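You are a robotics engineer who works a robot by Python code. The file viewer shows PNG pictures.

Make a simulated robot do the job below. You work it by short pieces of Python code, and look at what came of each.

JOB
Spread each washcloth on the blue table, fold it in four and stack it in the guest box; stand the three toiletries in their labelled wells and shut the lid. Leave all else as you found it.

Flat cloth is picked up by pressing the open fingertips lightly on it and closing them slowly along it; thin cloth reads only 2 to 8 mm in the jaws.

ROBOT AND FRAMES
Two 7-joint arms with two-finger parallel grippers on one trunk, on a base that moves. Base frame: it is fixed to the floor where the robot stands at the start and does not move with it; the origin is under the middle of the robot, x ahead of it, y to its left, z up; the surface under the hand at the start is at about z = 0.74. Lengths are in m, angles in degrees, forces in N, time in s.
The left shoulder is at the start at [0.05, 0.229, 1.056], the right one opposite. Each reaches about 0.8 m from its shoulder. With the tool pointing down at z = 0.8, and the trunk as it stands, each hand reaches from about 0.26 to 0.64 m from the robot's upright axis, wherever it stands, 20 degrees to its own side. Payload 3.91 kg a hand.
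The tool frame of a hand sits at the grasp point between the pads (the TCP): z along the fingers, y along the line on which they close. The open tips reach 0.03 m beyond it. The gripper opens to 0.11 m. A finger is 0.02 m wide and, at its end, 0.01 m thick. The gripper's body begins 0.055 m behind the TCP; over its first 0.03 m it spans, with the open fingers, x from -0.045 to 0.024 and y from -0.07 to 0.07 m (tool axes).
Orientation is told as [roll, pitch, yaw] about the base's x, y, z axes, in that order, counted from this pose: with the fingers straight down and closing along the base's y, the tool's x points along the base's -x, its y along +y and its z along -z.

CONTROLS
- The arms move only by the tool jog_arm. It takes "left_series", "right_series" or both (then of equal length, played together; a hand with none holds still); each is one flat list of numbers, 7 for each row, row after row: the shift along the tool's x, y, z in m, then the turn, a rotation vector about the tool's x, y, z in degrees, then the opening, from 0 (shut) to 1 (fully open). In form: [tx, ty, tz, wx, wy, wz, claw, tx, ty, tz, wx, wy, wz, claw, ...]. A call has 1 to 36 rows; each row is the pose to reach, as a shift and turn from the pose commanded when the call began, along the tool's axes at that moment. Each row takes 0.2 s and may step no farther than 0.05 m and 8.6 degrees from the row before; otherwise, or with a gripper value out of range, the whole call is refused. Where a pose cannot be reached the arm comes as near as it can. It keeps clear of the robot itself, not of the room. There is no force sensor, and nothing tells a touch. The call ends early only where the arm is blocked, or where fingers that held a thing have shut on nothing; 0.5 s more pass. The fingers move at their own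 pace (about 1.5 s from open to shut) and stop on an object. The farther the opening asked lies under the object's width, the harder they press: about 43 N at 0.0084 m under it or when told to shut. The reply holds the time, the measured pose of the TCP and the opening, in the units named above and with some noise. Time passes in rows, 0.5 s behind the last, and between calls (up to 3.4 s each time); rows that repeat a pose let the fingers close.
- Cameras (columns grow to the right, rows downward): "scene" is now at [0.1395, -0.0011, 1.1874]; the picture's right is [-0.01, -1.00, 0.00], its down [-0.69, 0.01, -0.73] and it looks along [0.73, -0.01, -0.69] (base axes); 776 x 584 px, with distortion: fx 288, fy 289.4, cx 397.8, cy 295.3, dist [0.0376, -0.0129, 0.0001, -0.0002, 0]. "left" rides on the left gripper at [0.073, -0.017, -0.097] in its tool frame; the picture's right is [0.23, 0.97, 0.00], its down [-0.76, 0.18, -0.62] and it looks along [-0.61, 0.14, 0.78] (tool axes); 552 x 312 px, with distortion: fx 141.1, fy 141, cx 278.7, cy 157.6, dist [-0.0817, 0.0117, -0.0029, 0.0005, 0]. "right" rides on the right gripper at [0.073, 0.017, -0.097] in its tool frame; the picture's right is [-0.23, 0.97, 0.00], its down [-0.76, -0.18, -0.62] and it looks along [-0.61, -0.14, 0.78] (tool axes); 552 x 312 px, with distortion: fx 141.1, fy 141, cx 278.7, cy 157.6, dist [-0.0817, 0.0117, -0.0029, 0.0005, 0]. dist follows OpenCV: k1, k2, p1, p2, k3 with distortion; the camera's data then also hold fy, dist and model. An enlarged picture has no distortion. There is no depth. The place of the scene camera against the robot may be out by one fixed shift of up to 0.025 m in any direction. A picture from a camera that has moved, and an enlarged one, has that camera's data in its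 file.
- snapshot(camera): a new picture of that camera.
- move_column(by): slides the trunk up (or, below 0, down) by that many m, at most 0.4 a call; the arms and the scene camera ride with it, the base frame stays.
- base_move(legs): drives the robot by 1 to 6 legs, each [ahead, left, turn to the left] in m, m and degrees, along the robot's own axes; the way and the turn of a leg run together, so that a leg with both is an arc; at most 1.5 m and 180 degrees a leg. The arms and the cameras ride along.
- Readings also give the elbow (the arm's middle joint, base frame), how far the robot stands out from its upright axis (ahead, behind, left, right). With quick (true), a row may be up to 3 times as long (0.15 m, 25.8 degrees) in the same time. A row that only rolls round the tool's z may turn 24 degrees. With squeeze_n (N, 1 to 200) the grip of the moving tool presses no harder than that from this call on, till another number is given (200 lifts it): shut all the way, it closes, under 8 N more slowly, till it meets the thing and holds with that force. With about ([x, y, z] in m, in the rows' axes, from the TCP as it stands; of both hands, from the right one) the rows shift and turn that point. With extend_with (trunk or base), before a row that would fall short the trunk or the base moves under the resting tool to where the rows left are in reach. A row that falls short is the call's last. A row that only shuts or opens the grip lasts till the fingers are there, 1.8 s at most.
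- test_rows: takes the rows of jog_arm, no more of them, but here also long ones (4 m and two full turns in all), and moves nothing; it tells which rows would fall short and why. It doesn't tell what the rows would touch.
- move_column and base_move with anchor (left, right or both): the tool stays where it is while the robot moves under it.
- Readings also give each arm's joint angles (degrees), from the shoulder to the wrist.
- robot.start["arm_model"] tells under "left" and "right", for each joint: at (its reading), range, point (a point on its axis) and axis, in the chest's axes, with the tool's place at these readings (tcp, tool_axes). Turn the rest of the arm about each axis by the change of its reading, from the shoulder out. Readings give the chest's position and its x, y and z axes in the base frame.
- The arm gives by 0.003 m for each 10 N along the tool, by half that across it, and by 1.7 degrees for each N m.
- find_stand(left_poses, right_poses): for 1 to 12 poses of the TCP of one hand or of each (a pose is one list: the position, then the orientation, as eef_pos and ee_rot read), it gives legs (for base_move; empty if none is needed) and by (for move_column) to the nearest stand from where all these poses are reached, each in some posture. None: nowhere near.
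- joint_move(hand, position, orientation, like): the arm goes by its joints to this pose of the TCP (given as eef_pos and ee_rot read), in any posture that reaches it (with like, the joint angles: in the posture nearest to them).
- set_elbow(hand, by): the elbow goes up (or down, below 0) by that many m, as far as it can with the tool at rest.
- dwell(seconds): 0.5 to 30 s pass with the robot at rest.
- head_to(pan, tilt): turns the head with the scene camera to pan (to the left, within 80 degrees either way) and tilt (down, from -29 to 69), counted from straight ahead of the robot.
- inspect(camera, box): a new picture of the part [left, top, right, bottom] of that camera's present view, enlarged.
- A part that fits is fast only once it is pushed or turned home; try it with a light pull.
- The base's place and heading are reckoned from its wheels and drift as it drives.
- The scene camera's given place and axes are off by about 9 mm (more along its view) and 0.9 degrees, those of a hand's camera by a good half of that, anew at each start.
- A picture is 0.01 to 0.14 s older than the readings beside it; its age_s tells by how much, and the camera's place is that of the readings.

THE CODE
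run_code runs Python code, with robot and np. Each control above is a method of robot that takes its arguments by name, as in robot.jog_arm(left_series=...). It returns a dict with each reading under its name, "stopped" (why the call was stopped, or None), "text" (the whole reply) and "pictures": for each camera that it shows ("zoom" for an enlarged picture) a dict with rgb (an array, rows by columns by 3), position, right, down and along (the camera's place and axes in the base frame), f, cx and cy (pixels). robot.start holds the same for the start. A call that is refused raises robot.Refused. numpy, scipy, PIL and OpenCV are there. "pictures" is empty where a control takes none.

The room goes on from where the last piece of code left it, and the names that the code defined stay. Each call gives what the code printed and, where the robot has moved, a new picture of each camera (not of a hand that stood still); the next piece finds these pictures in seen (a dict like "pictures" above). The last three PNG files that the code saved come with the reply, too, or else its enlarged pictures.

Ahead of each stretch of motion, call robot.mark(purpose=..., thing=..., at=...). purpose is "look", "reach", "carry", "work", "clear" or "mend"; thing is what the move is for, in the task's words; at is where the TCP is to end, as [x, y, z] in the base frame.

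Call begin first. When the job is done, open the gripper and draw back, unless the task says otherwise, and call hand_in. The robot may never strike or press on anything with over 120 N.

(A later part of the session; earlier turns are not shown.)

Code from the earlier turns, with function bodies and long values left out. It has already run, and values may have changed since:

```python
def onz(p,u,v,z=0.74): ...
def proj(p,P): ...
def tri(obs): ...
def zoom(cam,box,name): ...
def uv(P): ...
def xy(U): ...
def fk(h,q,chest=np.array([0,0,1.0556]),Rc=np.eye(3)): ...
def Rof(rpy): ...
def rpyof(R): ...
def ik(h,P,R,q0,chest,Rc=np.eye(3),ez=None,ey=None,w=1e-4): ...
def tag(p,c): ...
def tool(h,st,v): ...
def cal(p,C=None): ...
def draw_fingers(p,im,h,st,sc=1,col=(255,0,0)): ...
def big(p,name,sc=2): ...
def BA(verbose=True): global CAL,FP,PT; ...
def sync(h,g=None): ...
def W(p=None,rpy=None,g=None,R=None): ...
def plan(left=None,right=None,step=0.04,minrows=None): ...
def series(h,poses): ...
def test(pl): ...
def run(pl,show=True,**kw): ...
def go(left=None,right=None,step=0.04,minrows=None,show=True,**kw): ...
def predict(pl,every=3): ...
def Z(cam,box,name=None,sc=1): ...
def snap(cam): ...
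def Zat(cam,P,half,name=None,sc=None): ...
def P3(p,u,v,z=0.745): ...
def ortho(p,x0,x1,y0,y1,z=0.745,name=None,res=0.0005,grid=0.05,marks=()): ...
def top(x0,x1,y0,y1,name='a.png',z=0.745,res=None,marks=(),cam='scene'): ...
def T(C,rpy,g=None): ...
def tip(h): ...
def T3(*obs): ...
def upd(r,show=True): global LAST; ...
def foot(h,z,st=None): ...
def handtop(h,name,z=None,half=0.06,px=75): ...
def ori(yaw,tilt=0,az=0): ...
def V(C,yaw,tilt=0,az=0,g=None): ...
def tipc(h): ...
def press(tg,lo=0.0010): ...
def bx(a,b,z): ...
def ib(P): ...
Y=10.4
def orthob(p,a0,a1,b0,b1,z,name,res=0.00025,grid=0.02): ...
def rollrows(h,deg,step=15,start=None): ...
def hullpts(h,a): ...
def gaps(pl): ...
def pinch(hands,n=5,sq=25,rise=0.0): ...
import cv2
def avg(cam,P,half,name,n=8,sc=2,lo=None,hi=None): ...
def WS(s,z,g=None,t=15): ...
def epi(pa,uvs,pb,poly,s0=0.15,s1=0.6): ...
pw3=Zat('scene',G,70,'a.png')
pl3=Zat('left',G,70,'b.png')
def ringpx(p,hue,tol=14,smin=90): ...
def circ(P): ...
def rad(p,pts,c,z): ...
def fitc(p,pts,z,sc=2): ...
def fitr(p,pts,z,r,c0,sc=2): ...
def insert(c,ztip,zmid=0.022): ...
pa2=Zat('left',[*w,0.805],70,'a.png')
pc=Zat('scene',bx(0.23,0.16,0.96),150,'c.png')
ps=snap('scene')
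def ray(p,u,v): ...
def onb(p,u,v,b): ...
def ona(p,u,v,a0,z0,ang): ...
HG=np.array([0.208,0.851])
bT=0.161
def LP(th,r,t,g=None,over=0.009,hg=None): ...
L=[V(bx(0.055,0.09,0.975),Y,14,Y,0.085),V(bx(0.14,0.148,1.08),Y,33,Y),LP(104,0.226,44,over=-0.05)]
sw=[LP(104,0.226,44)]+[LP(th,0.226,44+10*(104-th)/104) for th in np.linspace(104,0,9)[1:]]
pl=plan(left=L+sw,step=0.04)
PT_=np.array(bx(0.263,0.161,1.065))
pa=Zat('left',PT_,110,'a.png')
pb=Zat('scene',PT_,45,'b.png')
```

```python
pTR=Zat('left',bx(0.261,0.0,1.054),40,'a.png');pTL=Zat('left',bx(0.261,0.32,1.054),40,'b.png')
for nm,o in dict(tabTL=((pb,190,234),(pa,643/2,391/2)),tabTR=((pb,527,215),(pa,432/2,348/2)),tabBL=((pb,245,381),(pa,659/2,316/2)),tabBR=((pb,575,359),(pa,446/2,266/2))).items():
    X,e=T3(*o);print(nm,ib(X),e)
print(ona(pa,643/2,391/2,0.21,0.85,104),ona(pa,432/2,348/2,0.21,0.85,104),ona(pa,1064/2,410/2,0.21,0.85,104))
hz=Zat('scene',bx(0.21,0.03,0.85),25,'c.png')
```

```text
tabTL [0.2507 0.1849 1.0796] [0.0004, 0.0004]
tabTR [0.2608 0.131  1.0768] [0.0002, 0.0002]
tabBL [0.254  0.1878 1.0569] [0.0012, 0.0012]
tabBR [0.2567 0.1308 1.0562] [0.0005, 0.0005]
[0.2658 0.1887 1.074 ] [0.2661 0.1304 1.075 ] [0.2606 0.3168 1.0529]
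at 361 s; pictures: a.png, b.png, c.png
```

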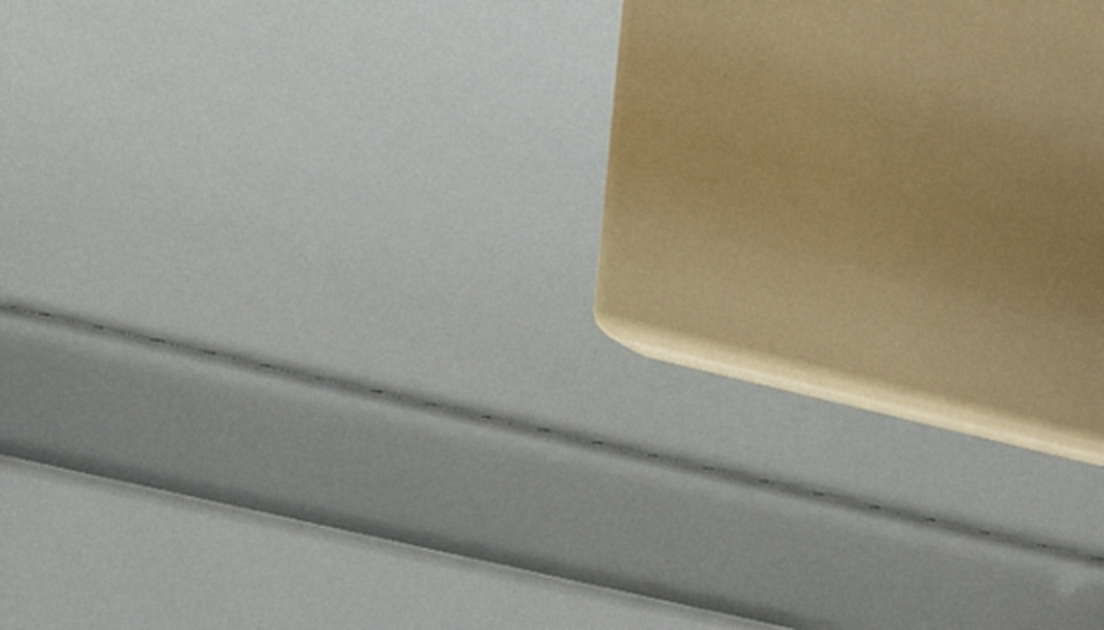

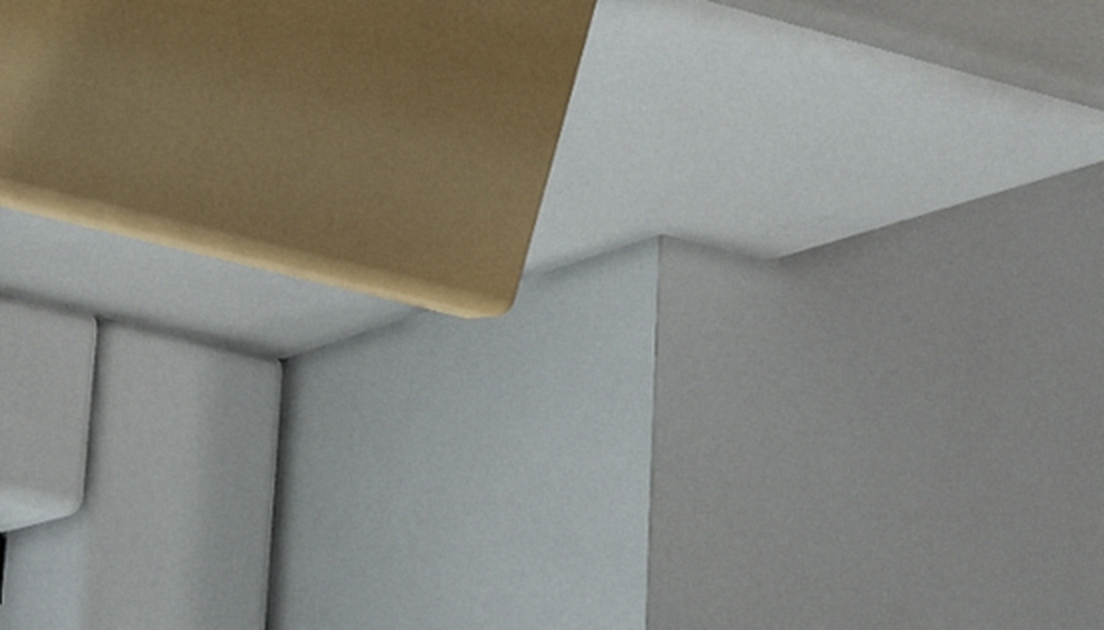

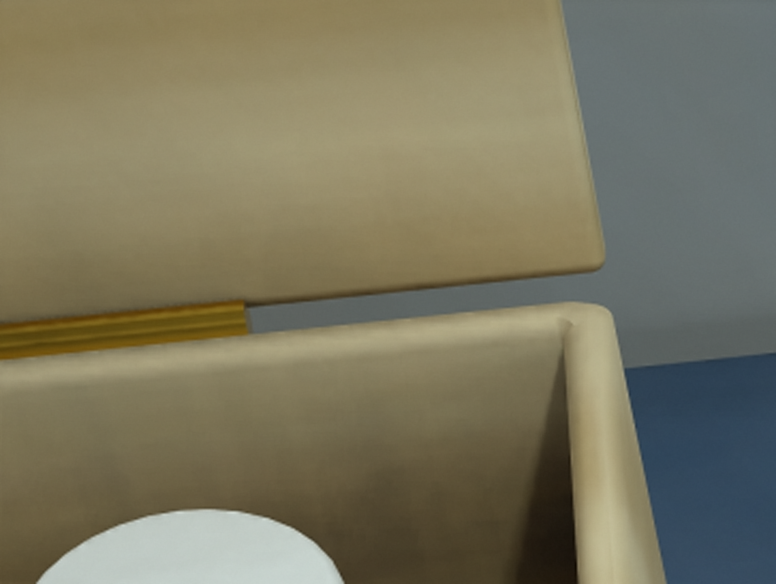

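```python
print('lid top inner corners, left cam',onb(pTR,596/2,320/2,0.0005),onb(pTL,514/2,303/2,0.3175))
print('outer corners',onb(pTR,648/2,357/2,0.001),onb(pTL,470/2,318/2,0.317))
print('tab by width',onb(pa,643/2,391/2,0.189),onb(pa,432/2,348/2,0.129))
for a0 in(0.205,0.208,0.211): print(a0,'hinge',ona(hz,247,322,a0,0.85,90),'lid BR',ona(hz,605,267,a0,0.85,90),'rim',ona(hz,611,308,a0,0.85,90))
print(tipc('left'),ib(tipc('left')))
```

```text
lid top inner corners, left cam [0.2619 0.0005 1.0519] [0.2611 0.3175 1.051 ]
outer corners [0.2675 0.001  1.0514] [0.2662 0.317  1.0514]
tab by width [0.267  0.189  1.0735] [0.2837 0.129  1.0683]
0.205 hinge [0.205  0.0507 0.8524] lid BR [0.205  0.0008 0.8555] rim [0.205  0.0011 0.8488]
0.208 hinge [0.208  0.0512 0.8502] lid BR [0.208  0.0011 0.8534] rim [0.208  0.0013 0.8467]
0.211 hinge [0.211  0.0517 0.8481] lid BR [0.211  0.0013 0.8513] rim [0.211  0.0016 0.8445]
[0.9161 0.332  1.1059] [0.2287 0.1604 1.1059]
at 361 s; pictures: none, as the robot has not moved
```

```python
HG=np.array([0.2085,0.849]);bT=0.1600
go(left=[LP(105.5,0.226,44)],step=0.02,show=False)
pa=Zat('left',PT_,80,'a.png')
go(left=[W(g=0)],squeeze_n=10)
pa2=Zat('left',PT_,80,'b.png');pb=Zat('scene',PT_,45,'c.png')
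```

```text
t 364.8 stopped None base [0.2491, 0.05, -0.1] chest [0.2509, 0.0511, 1.1537]
  left [0.9419, 0.336, 1.0803] [0.0, -43.7, 10.5] gap 0.0598 q [91.8, 38.5, -80.8, 71.9, 57.2, -68.8, 47.0] elb [0.555, 0.458, 1.165] v 0.369
  right [0.6837, -0.2956, 0.9046] [-7.0, -4.3, -9.9] gap 0.04 q [97.9, 65.6, -111.1, 108.6, -99.2, 78.9, -125.5] elb [0.4459, -0.4528, 1.1659] v -0.515
  err left [ 0.6 -0.2 -1.6] mm [-0.1  0.3  0.1]
at 365 s; pictures: scene, left, a.png, b.png, c.png
```

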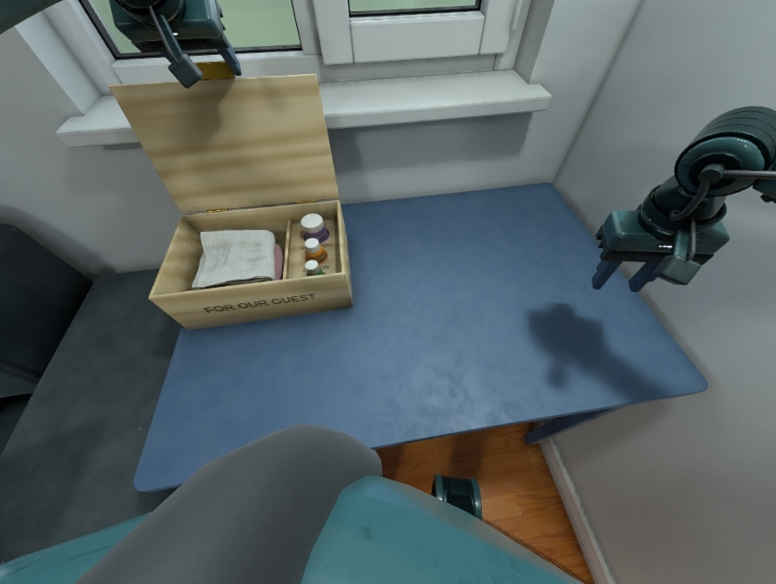

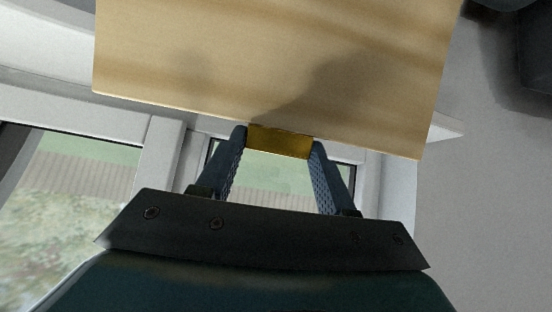

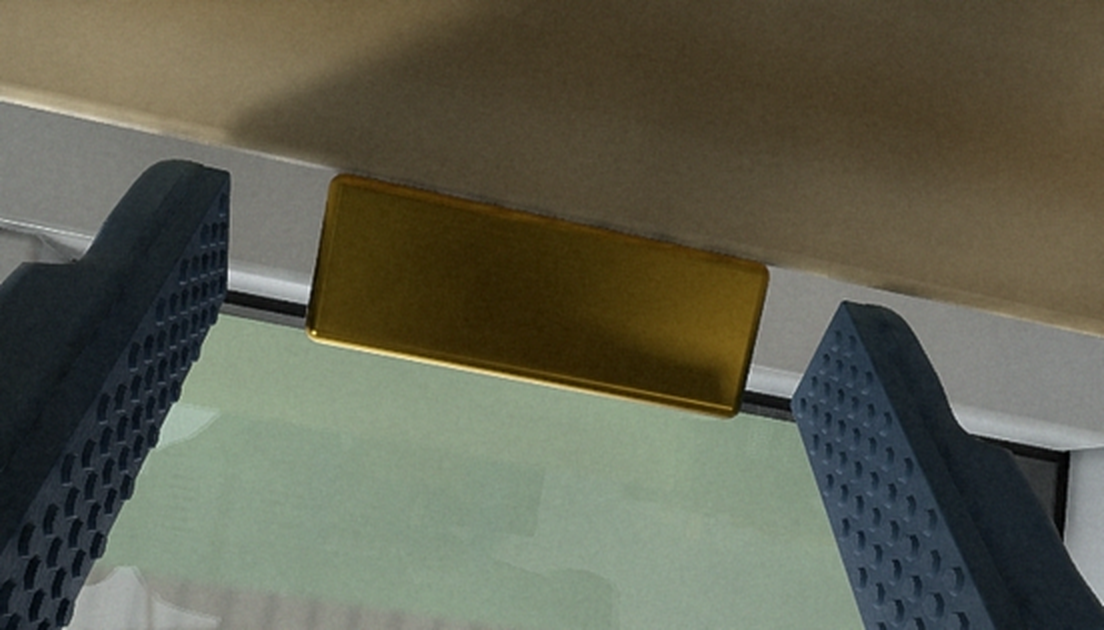

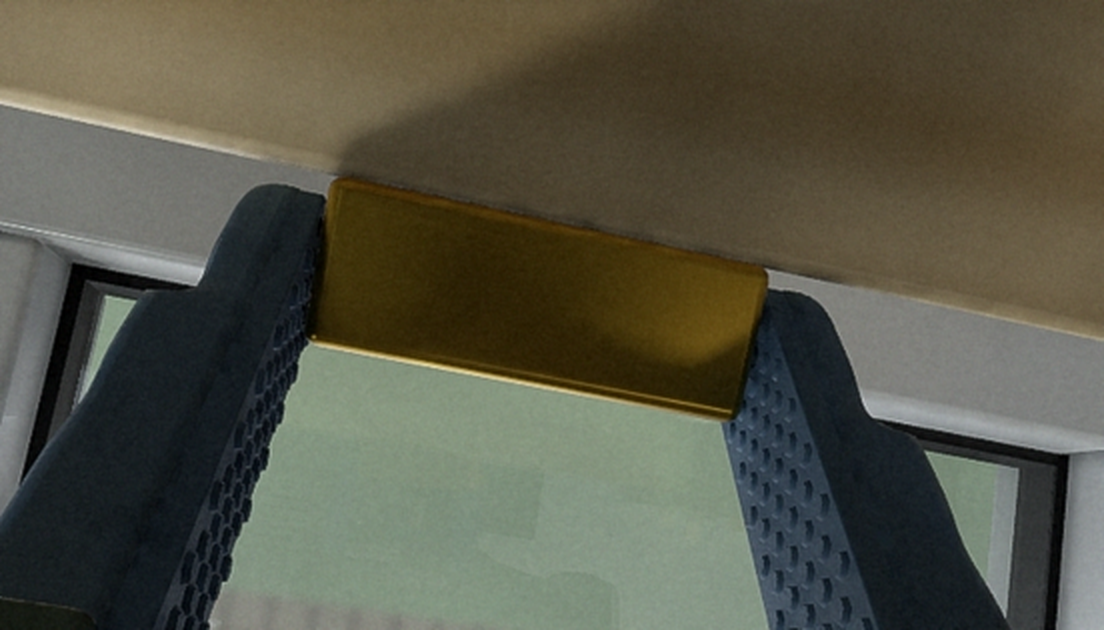

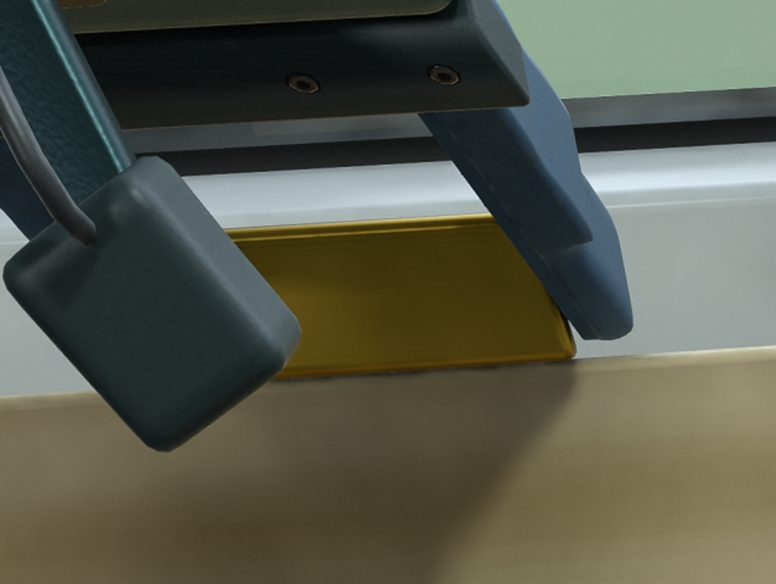

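```python
robot.mark(purpose='work',thing='lid of the guest box: shut it',at=LP(1,0.226,46)['p'].round(3).tolist())
go(left=[LP(th,0.226,44+2*(105.5-th)/105) for th in(100,92,83,73,63,55)],step=0.04)
pa2=Zat('left',tipc('left'),80,'b.png');pb=Zat('scene',bx(0.1,0.16,0.9),150,'c.png')
```

```text
t 366.4 stopped None base [0.2491, 0.0501, -0.1] chest [0.2508, 0.0514, 1.1509]
  left [0.7547, 0.303, 1.0473] [-0.5, -45.0, 11.0] gap 0.06 q [88.4, 59.6, -81.9, 123.7, 49.8, -83.5, 75.1] elb [0.4741, 0.5381, 1.149] v 0.460
  right [0.6836, -0.2953, 0.9048] [-7.0, -4.3, -9.9] gap 0.04 q [98.2, 65.7, -110.9, 108.7, -98.9, 79.2, -125.6] elb [0.446, -0.453, 1.1639] v -0.515
  err left [ 0.5  1.2 -1.7] mm [-0.3 -0.1  0.2]
at 366 s; pictures: scene, left, b.png, c.png
```

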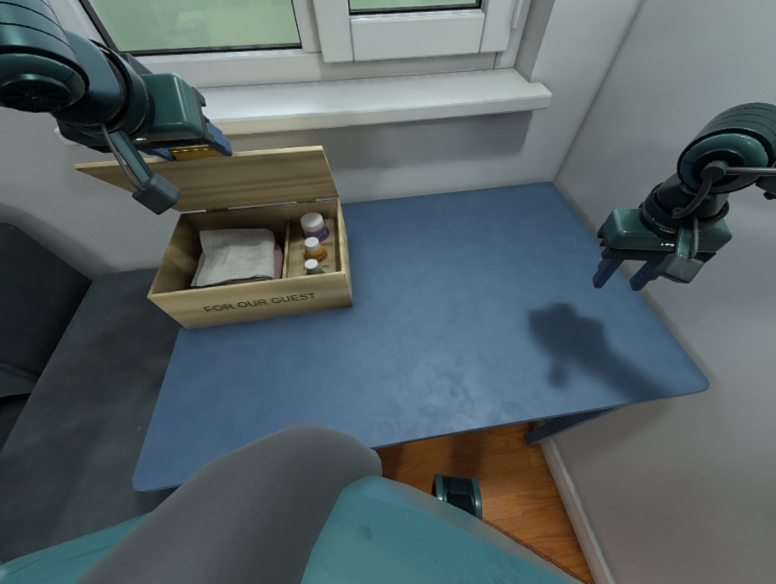

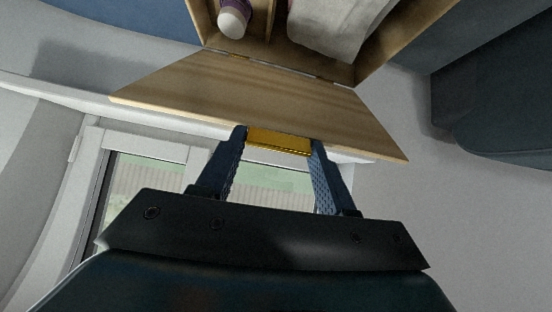

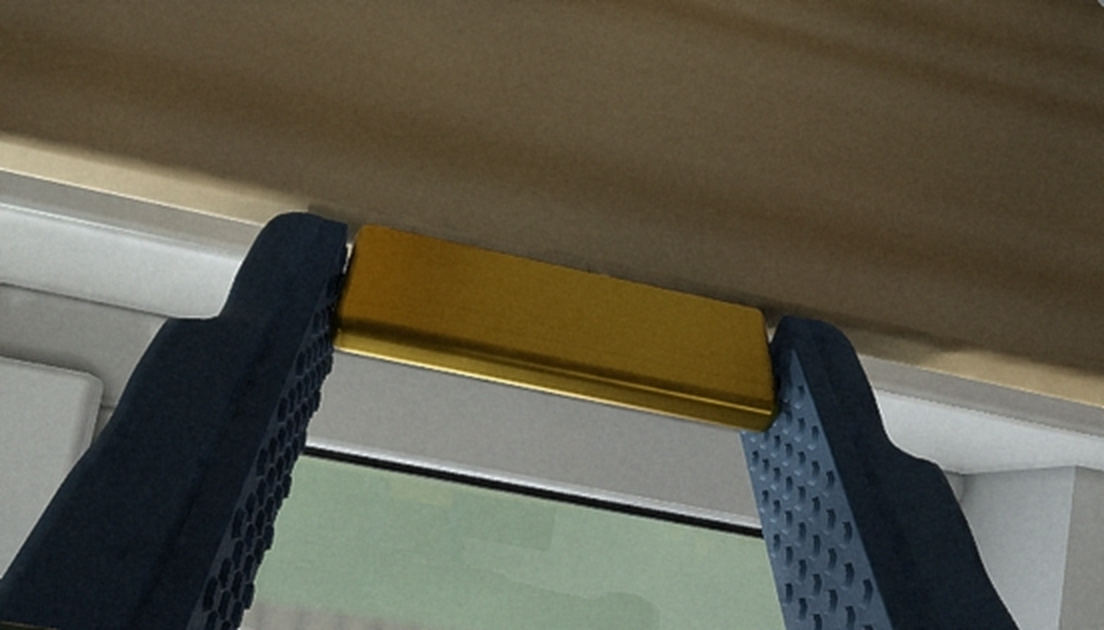

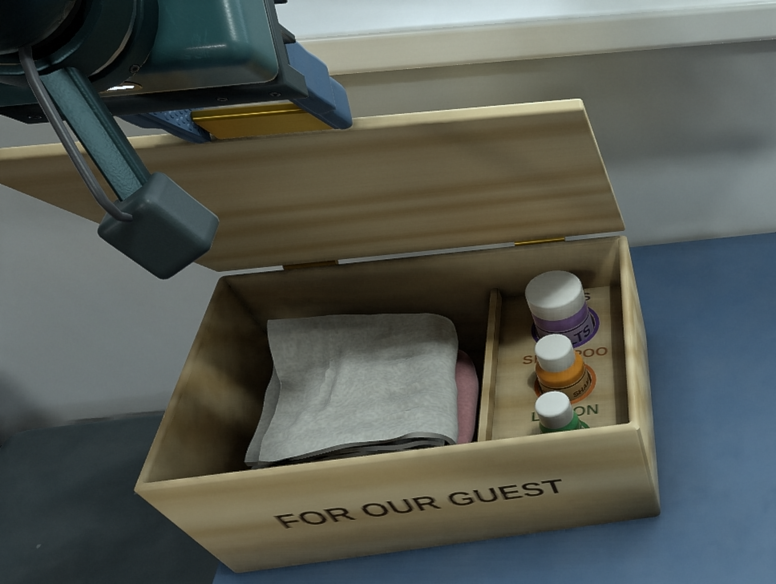

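```python
ws=[LP(th,0.226,44+2*(105.5-th)/105) for th in(47,38,29,20,12,6,2.5,0.8)]
pl=plan(left=ws,step=0.04);test(pl)
run(pl)
pa2=Zat('left',tipc('left'),120,'b.png');pb=Zat('scene',bx(0.05,0.05,0.85),80,'c.png');print(ib(tipc('left')))
```

```text
8 rows: every row is in reach
t 368.4 stopped None base [0.2491, 0.05, -0.1] chest [0.2509, 0.0513, 1.1507]
  left [0.659, 0.2855, 0.8672] [-0.3, -46.0, 10.6] gap 0.06 q [63.6, 61.1, -98.5, 134.9, 11.2, -80.4, 98.2] elb [0.4491, 0.5421, 1.074] v 0.468
  right [0.6836, -0.2953, 0.9047] [-7.0, -4.3, -9.9] gap 0.04 q [98.2, 65.7, -110.9, 108.7, -98.9, 79.2, -125.6] elb [0.446, -0.453, 1.1639] v -0.515
  err left [-0.2  1.1  0.5] mm [-0.2 -0.  -0. ]
[-0.011   0.161   0.8464]
at 368 s; pictures: scene, left, b.png, c.png
```

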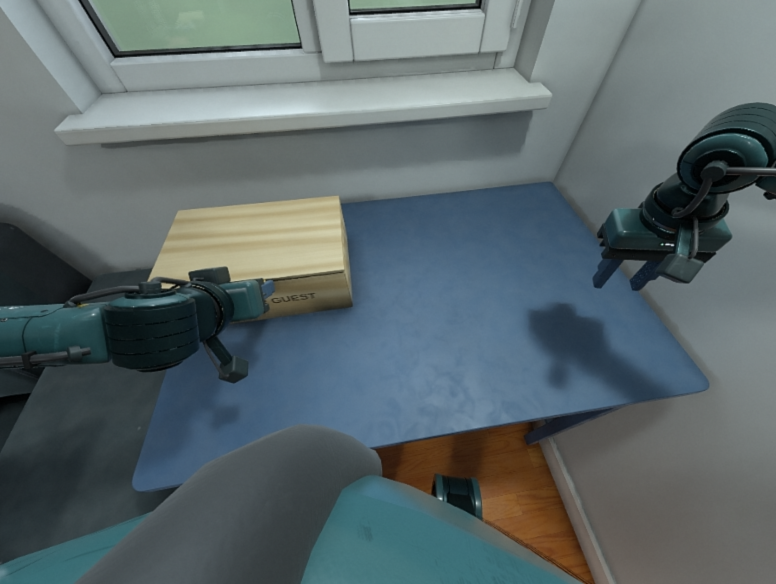

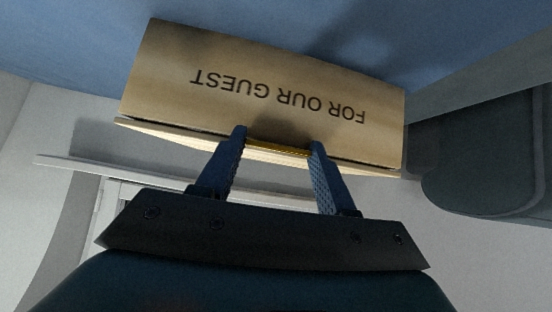

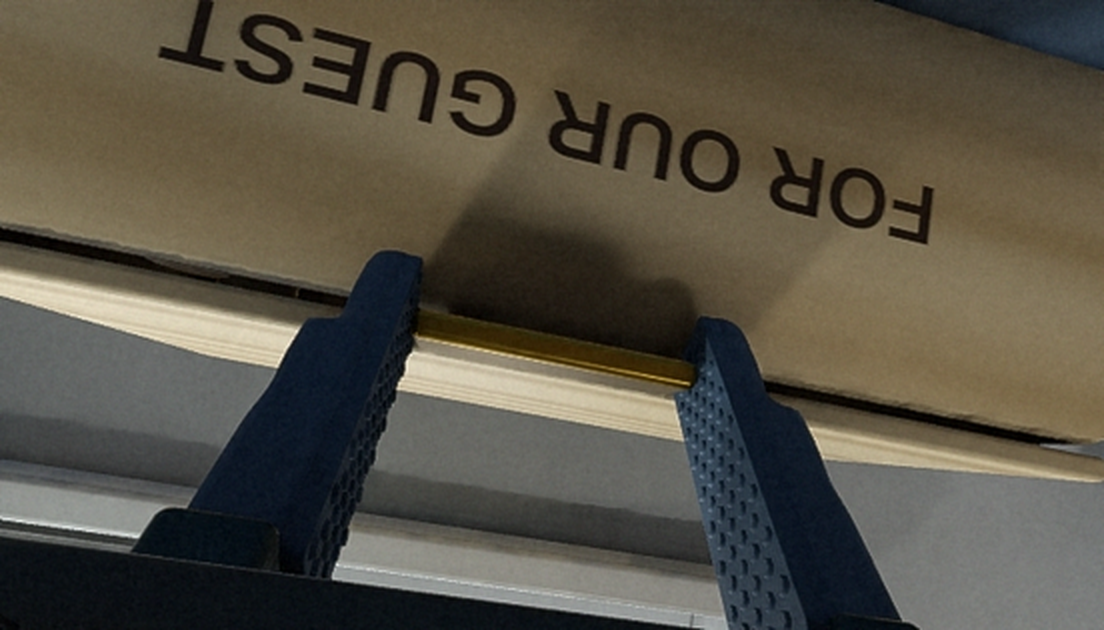

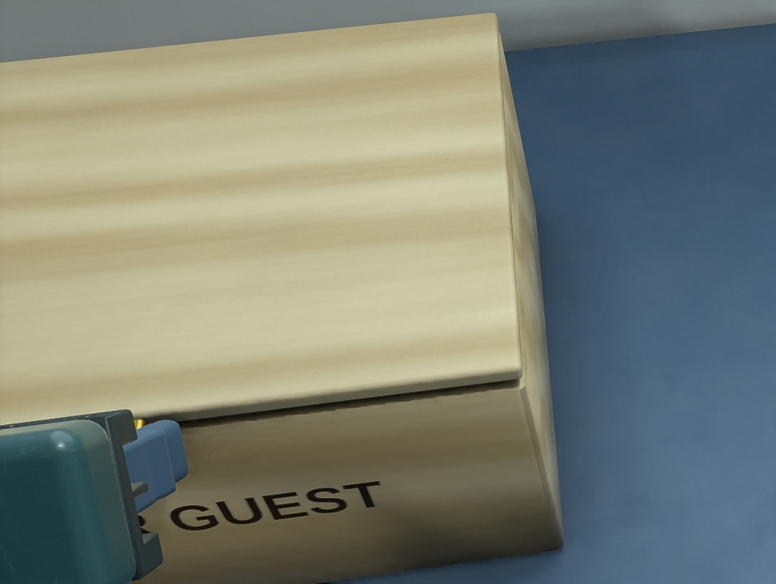

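```python
go(left=[LP(-0.7,0.226,46)],step=0.004)
pa2=Zat('left',tipc('left'),120,'b.png');pb=Zat('scene',bx(0.05,0.05,0.85),80,'c.png');print(ib(tipc('left')))
```

```text
t 369.0 stopped None base [0.2491, 0.0501, -0.1] chest [0.2502, 0.0511, 1.1511]
  left [0.6588, 0.2854, 0.8641] [0.1, -46.2, 10.4] gap 0.0602 q [63.1, 60.7, -98.6, 134.4, 10.5, -80.5, 98.3] elb [0.4491, 0.5409, 1.0721] v 0.467
  right [0.6831, -0.2955, 0.9049] [-7.0, -4.4, -9.9] gap 0.04 q [98.2, 65.7, -110.9, 108.7, -98.9, 79.2, -125.6] elb [0.446, -0.453, 1.1639] v -0.515
  err left [-0.4  1.   3.3] mm [ 0.1 -0.2  0.1]
[-0.0111  0.1611  0.8433]
at 369 s; pictures: scene, b.png, c.png
```

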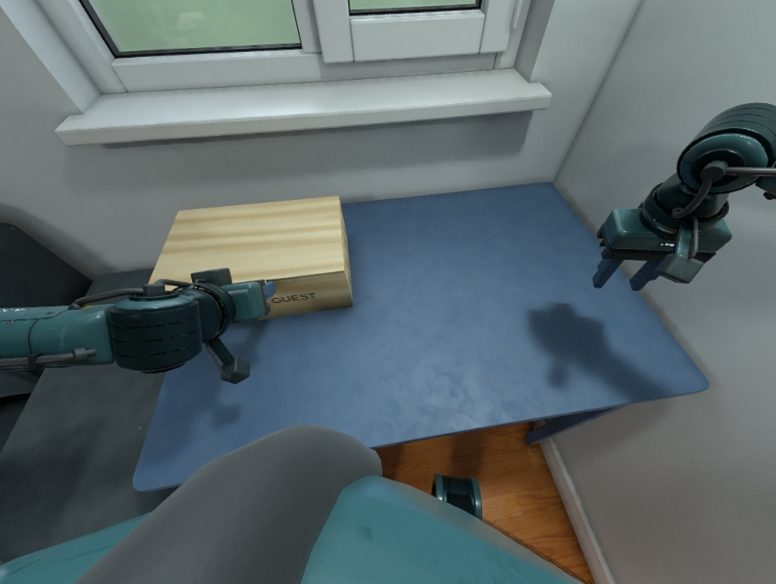

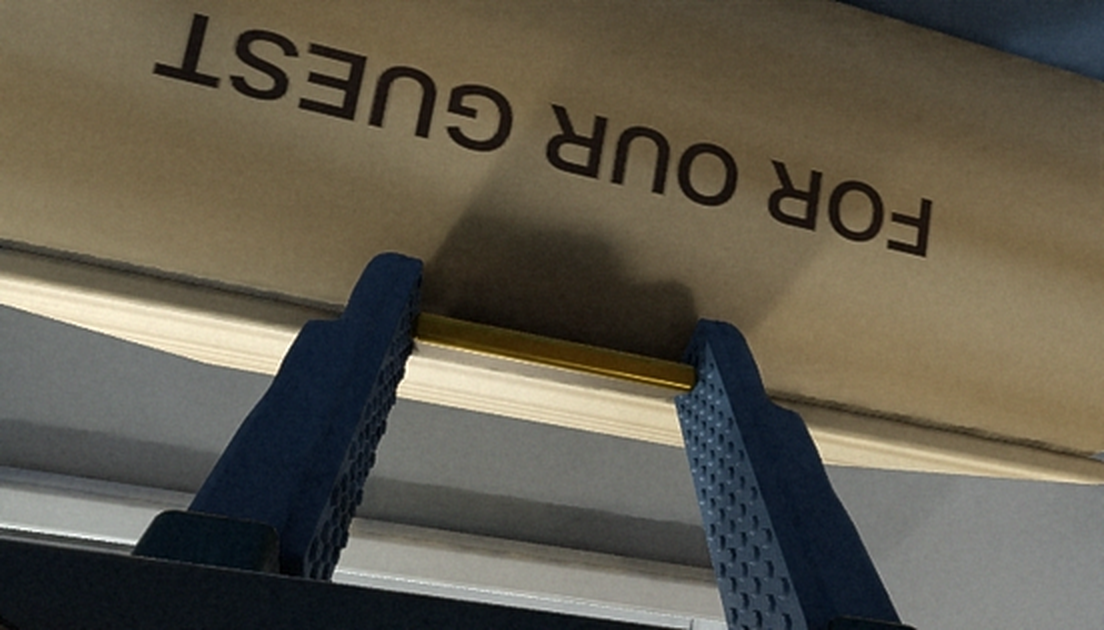

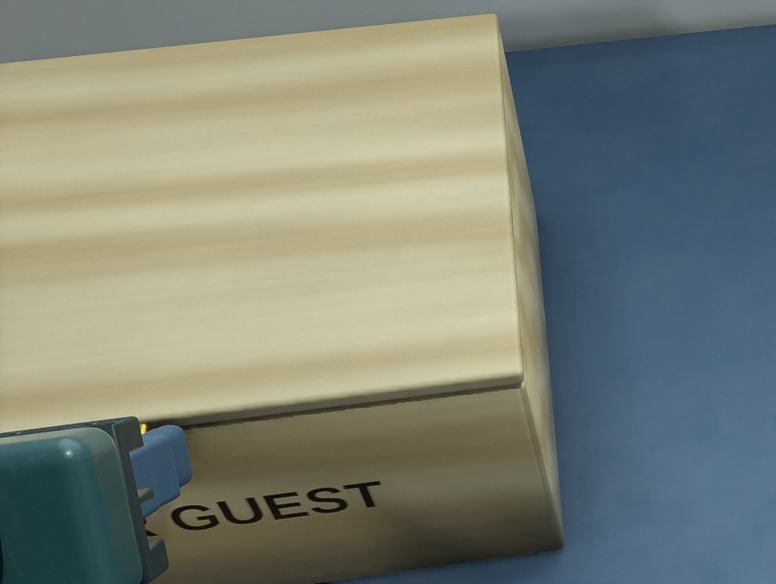

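```python
ws=[W(g=0.08),V(bx(-0.035,0.16,0.865),Y,41,Y,0.11),V(bx(-0.085,0.13,0.90),Y,26,Y),V(bx(-0.125,0.07,0.93),Y,12,Y)]
pl=plan(left=ws,step=0.035);test(pl);predict(pl,2)
robot.mark(purpose='clear',thing='guest box',at=ws[-1]['p'].round(3).tolist())
run(pl)
pb=Zat('scene',bx(0.05,0.16,0.82),140,'c.png');pa=Zat('left',bx(0.0,0.16,0.83),200,'b.png')
```

```text
8 rows: every row is in reach
left 1 [0.637 0.28  0.888] [ 66.  62. -96. 140.  21. -84.  96.] e0.000 [0.447 0.546 1.085] v0.472
left 3 [0.61  0.259 0.916] [ 72.  59. -91. 143.  41. -91.  95.] e0.000 [0.466 0.537 1.096] v0.461
left 5 [0.591 0.221 0.94 ] [ 76.  51. -85. 142.  60. -97.  98.] e0.000 [0.505 0.509 1.103] v0.426
left 7 [0.578 0.178 0.959] [  79.   41.  -80.  136.   74. -101.  103.] e0.000 [0.542 0.469 1.107] v0.382
t 371.7 stopped None base [0.2491, 0.05, -0.1] chest [0.2507, 0.0508, 1.1504]
  left [0.5788, 0.1771, 0.9599] [-0.1, -11.7, 10.3] gap 0.1101 q [79.7, 41.1, -80.9, 136.4, 74.8, -99.9, 103.0] elb [0.544, 0.469, 1.1101] v 0.381
  right [0.6835, -0.2955, 0.9047] [-7.0, -4.3, -9.9] gap 0.04 q [98.2, 65.7, -110.9, 108.7, -98.9, 79.3, -125.6] elb [0.446, -0.453, 1.1639] v -0.515
  err left [ 0.4 -1.   0.6] mm [-0.2  0.3 -0.1]
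at 372 s; pictures: scene, left, c.png, b.png
```

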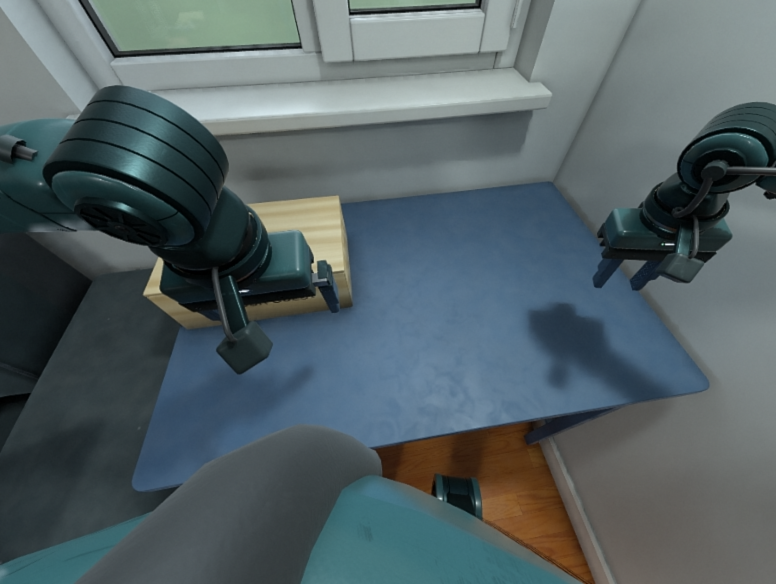

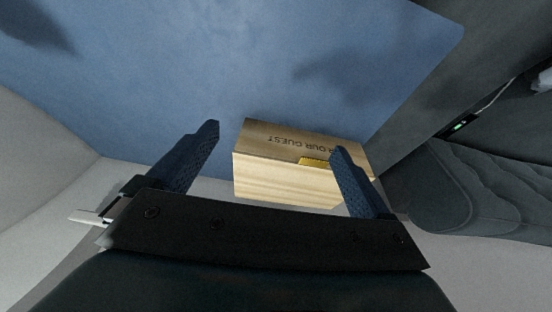

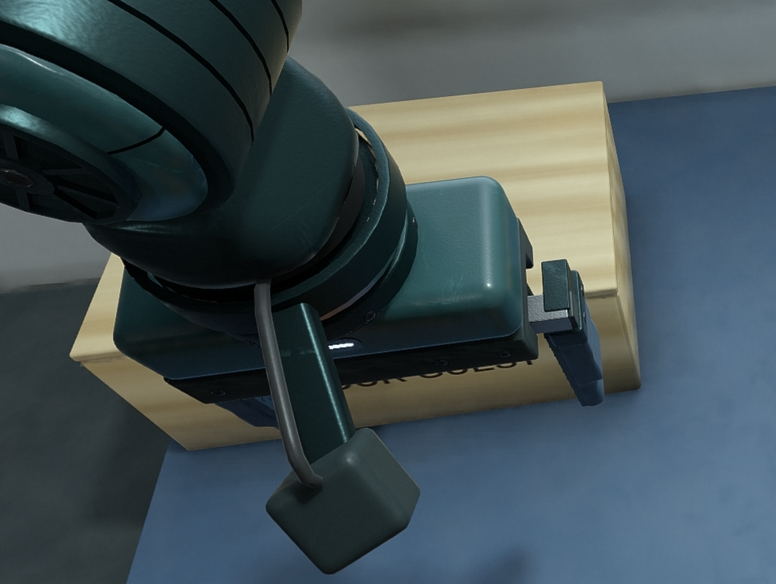

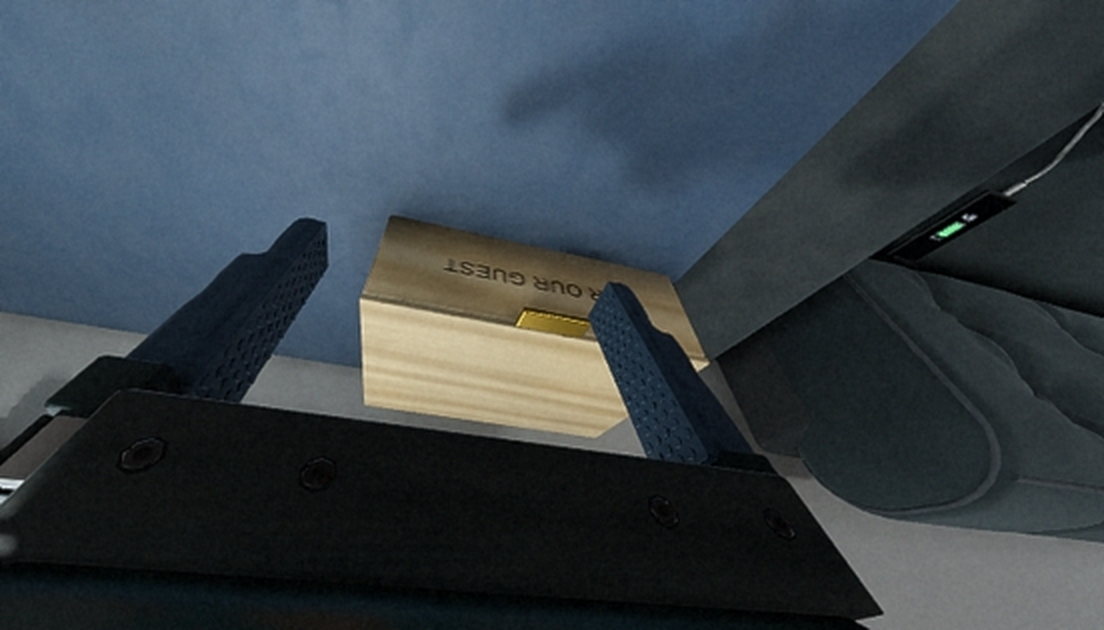

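```python
pb=Zat('scene',bx(0.0,0.02,0.845),30,'a.png');pc=Zat('scene',bx(0.0,0.31,0.845),30,'b.png');pa=Zat('left',bx(0.0,0.08,0.845),60,'c.png')
```

```text
at 372 s; pictures: a.png, b.png, c.png
```

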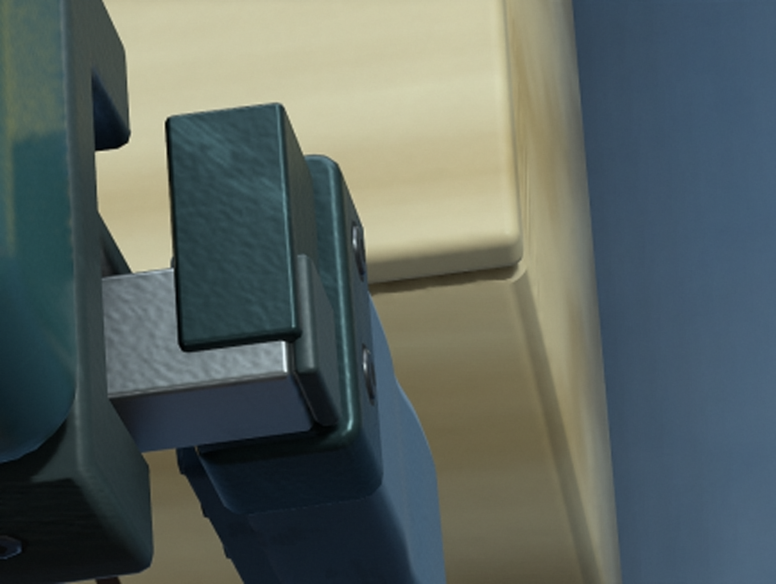

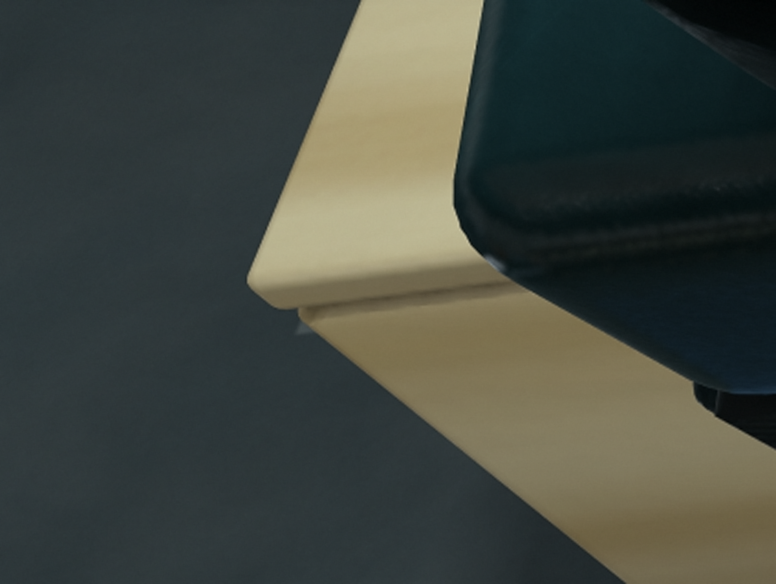

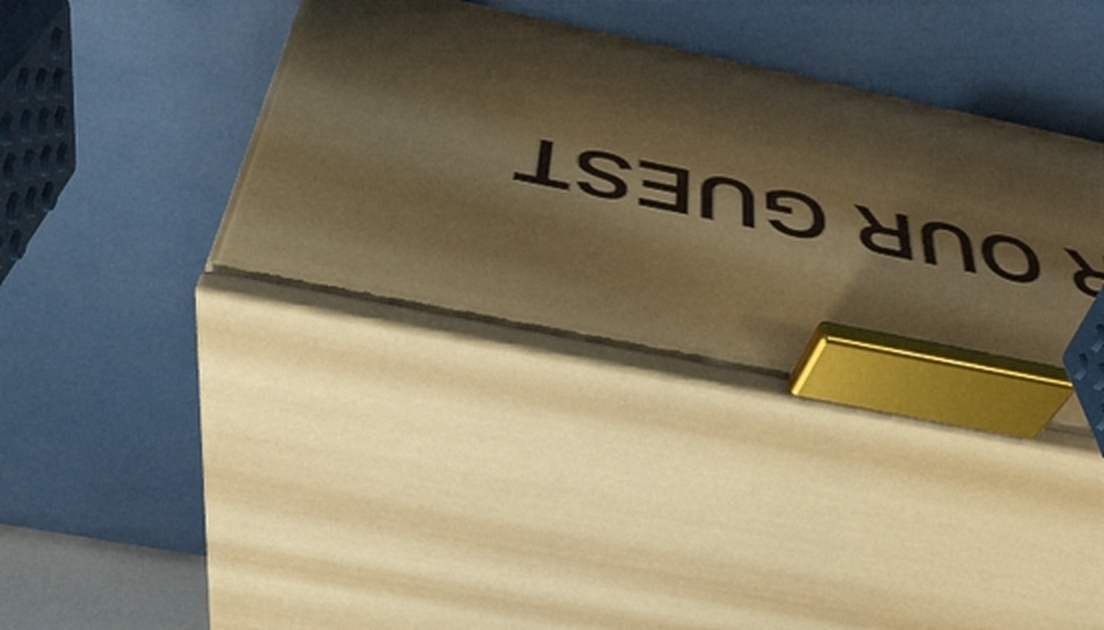

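Request:
hand_in()

```text
Handed in.
```

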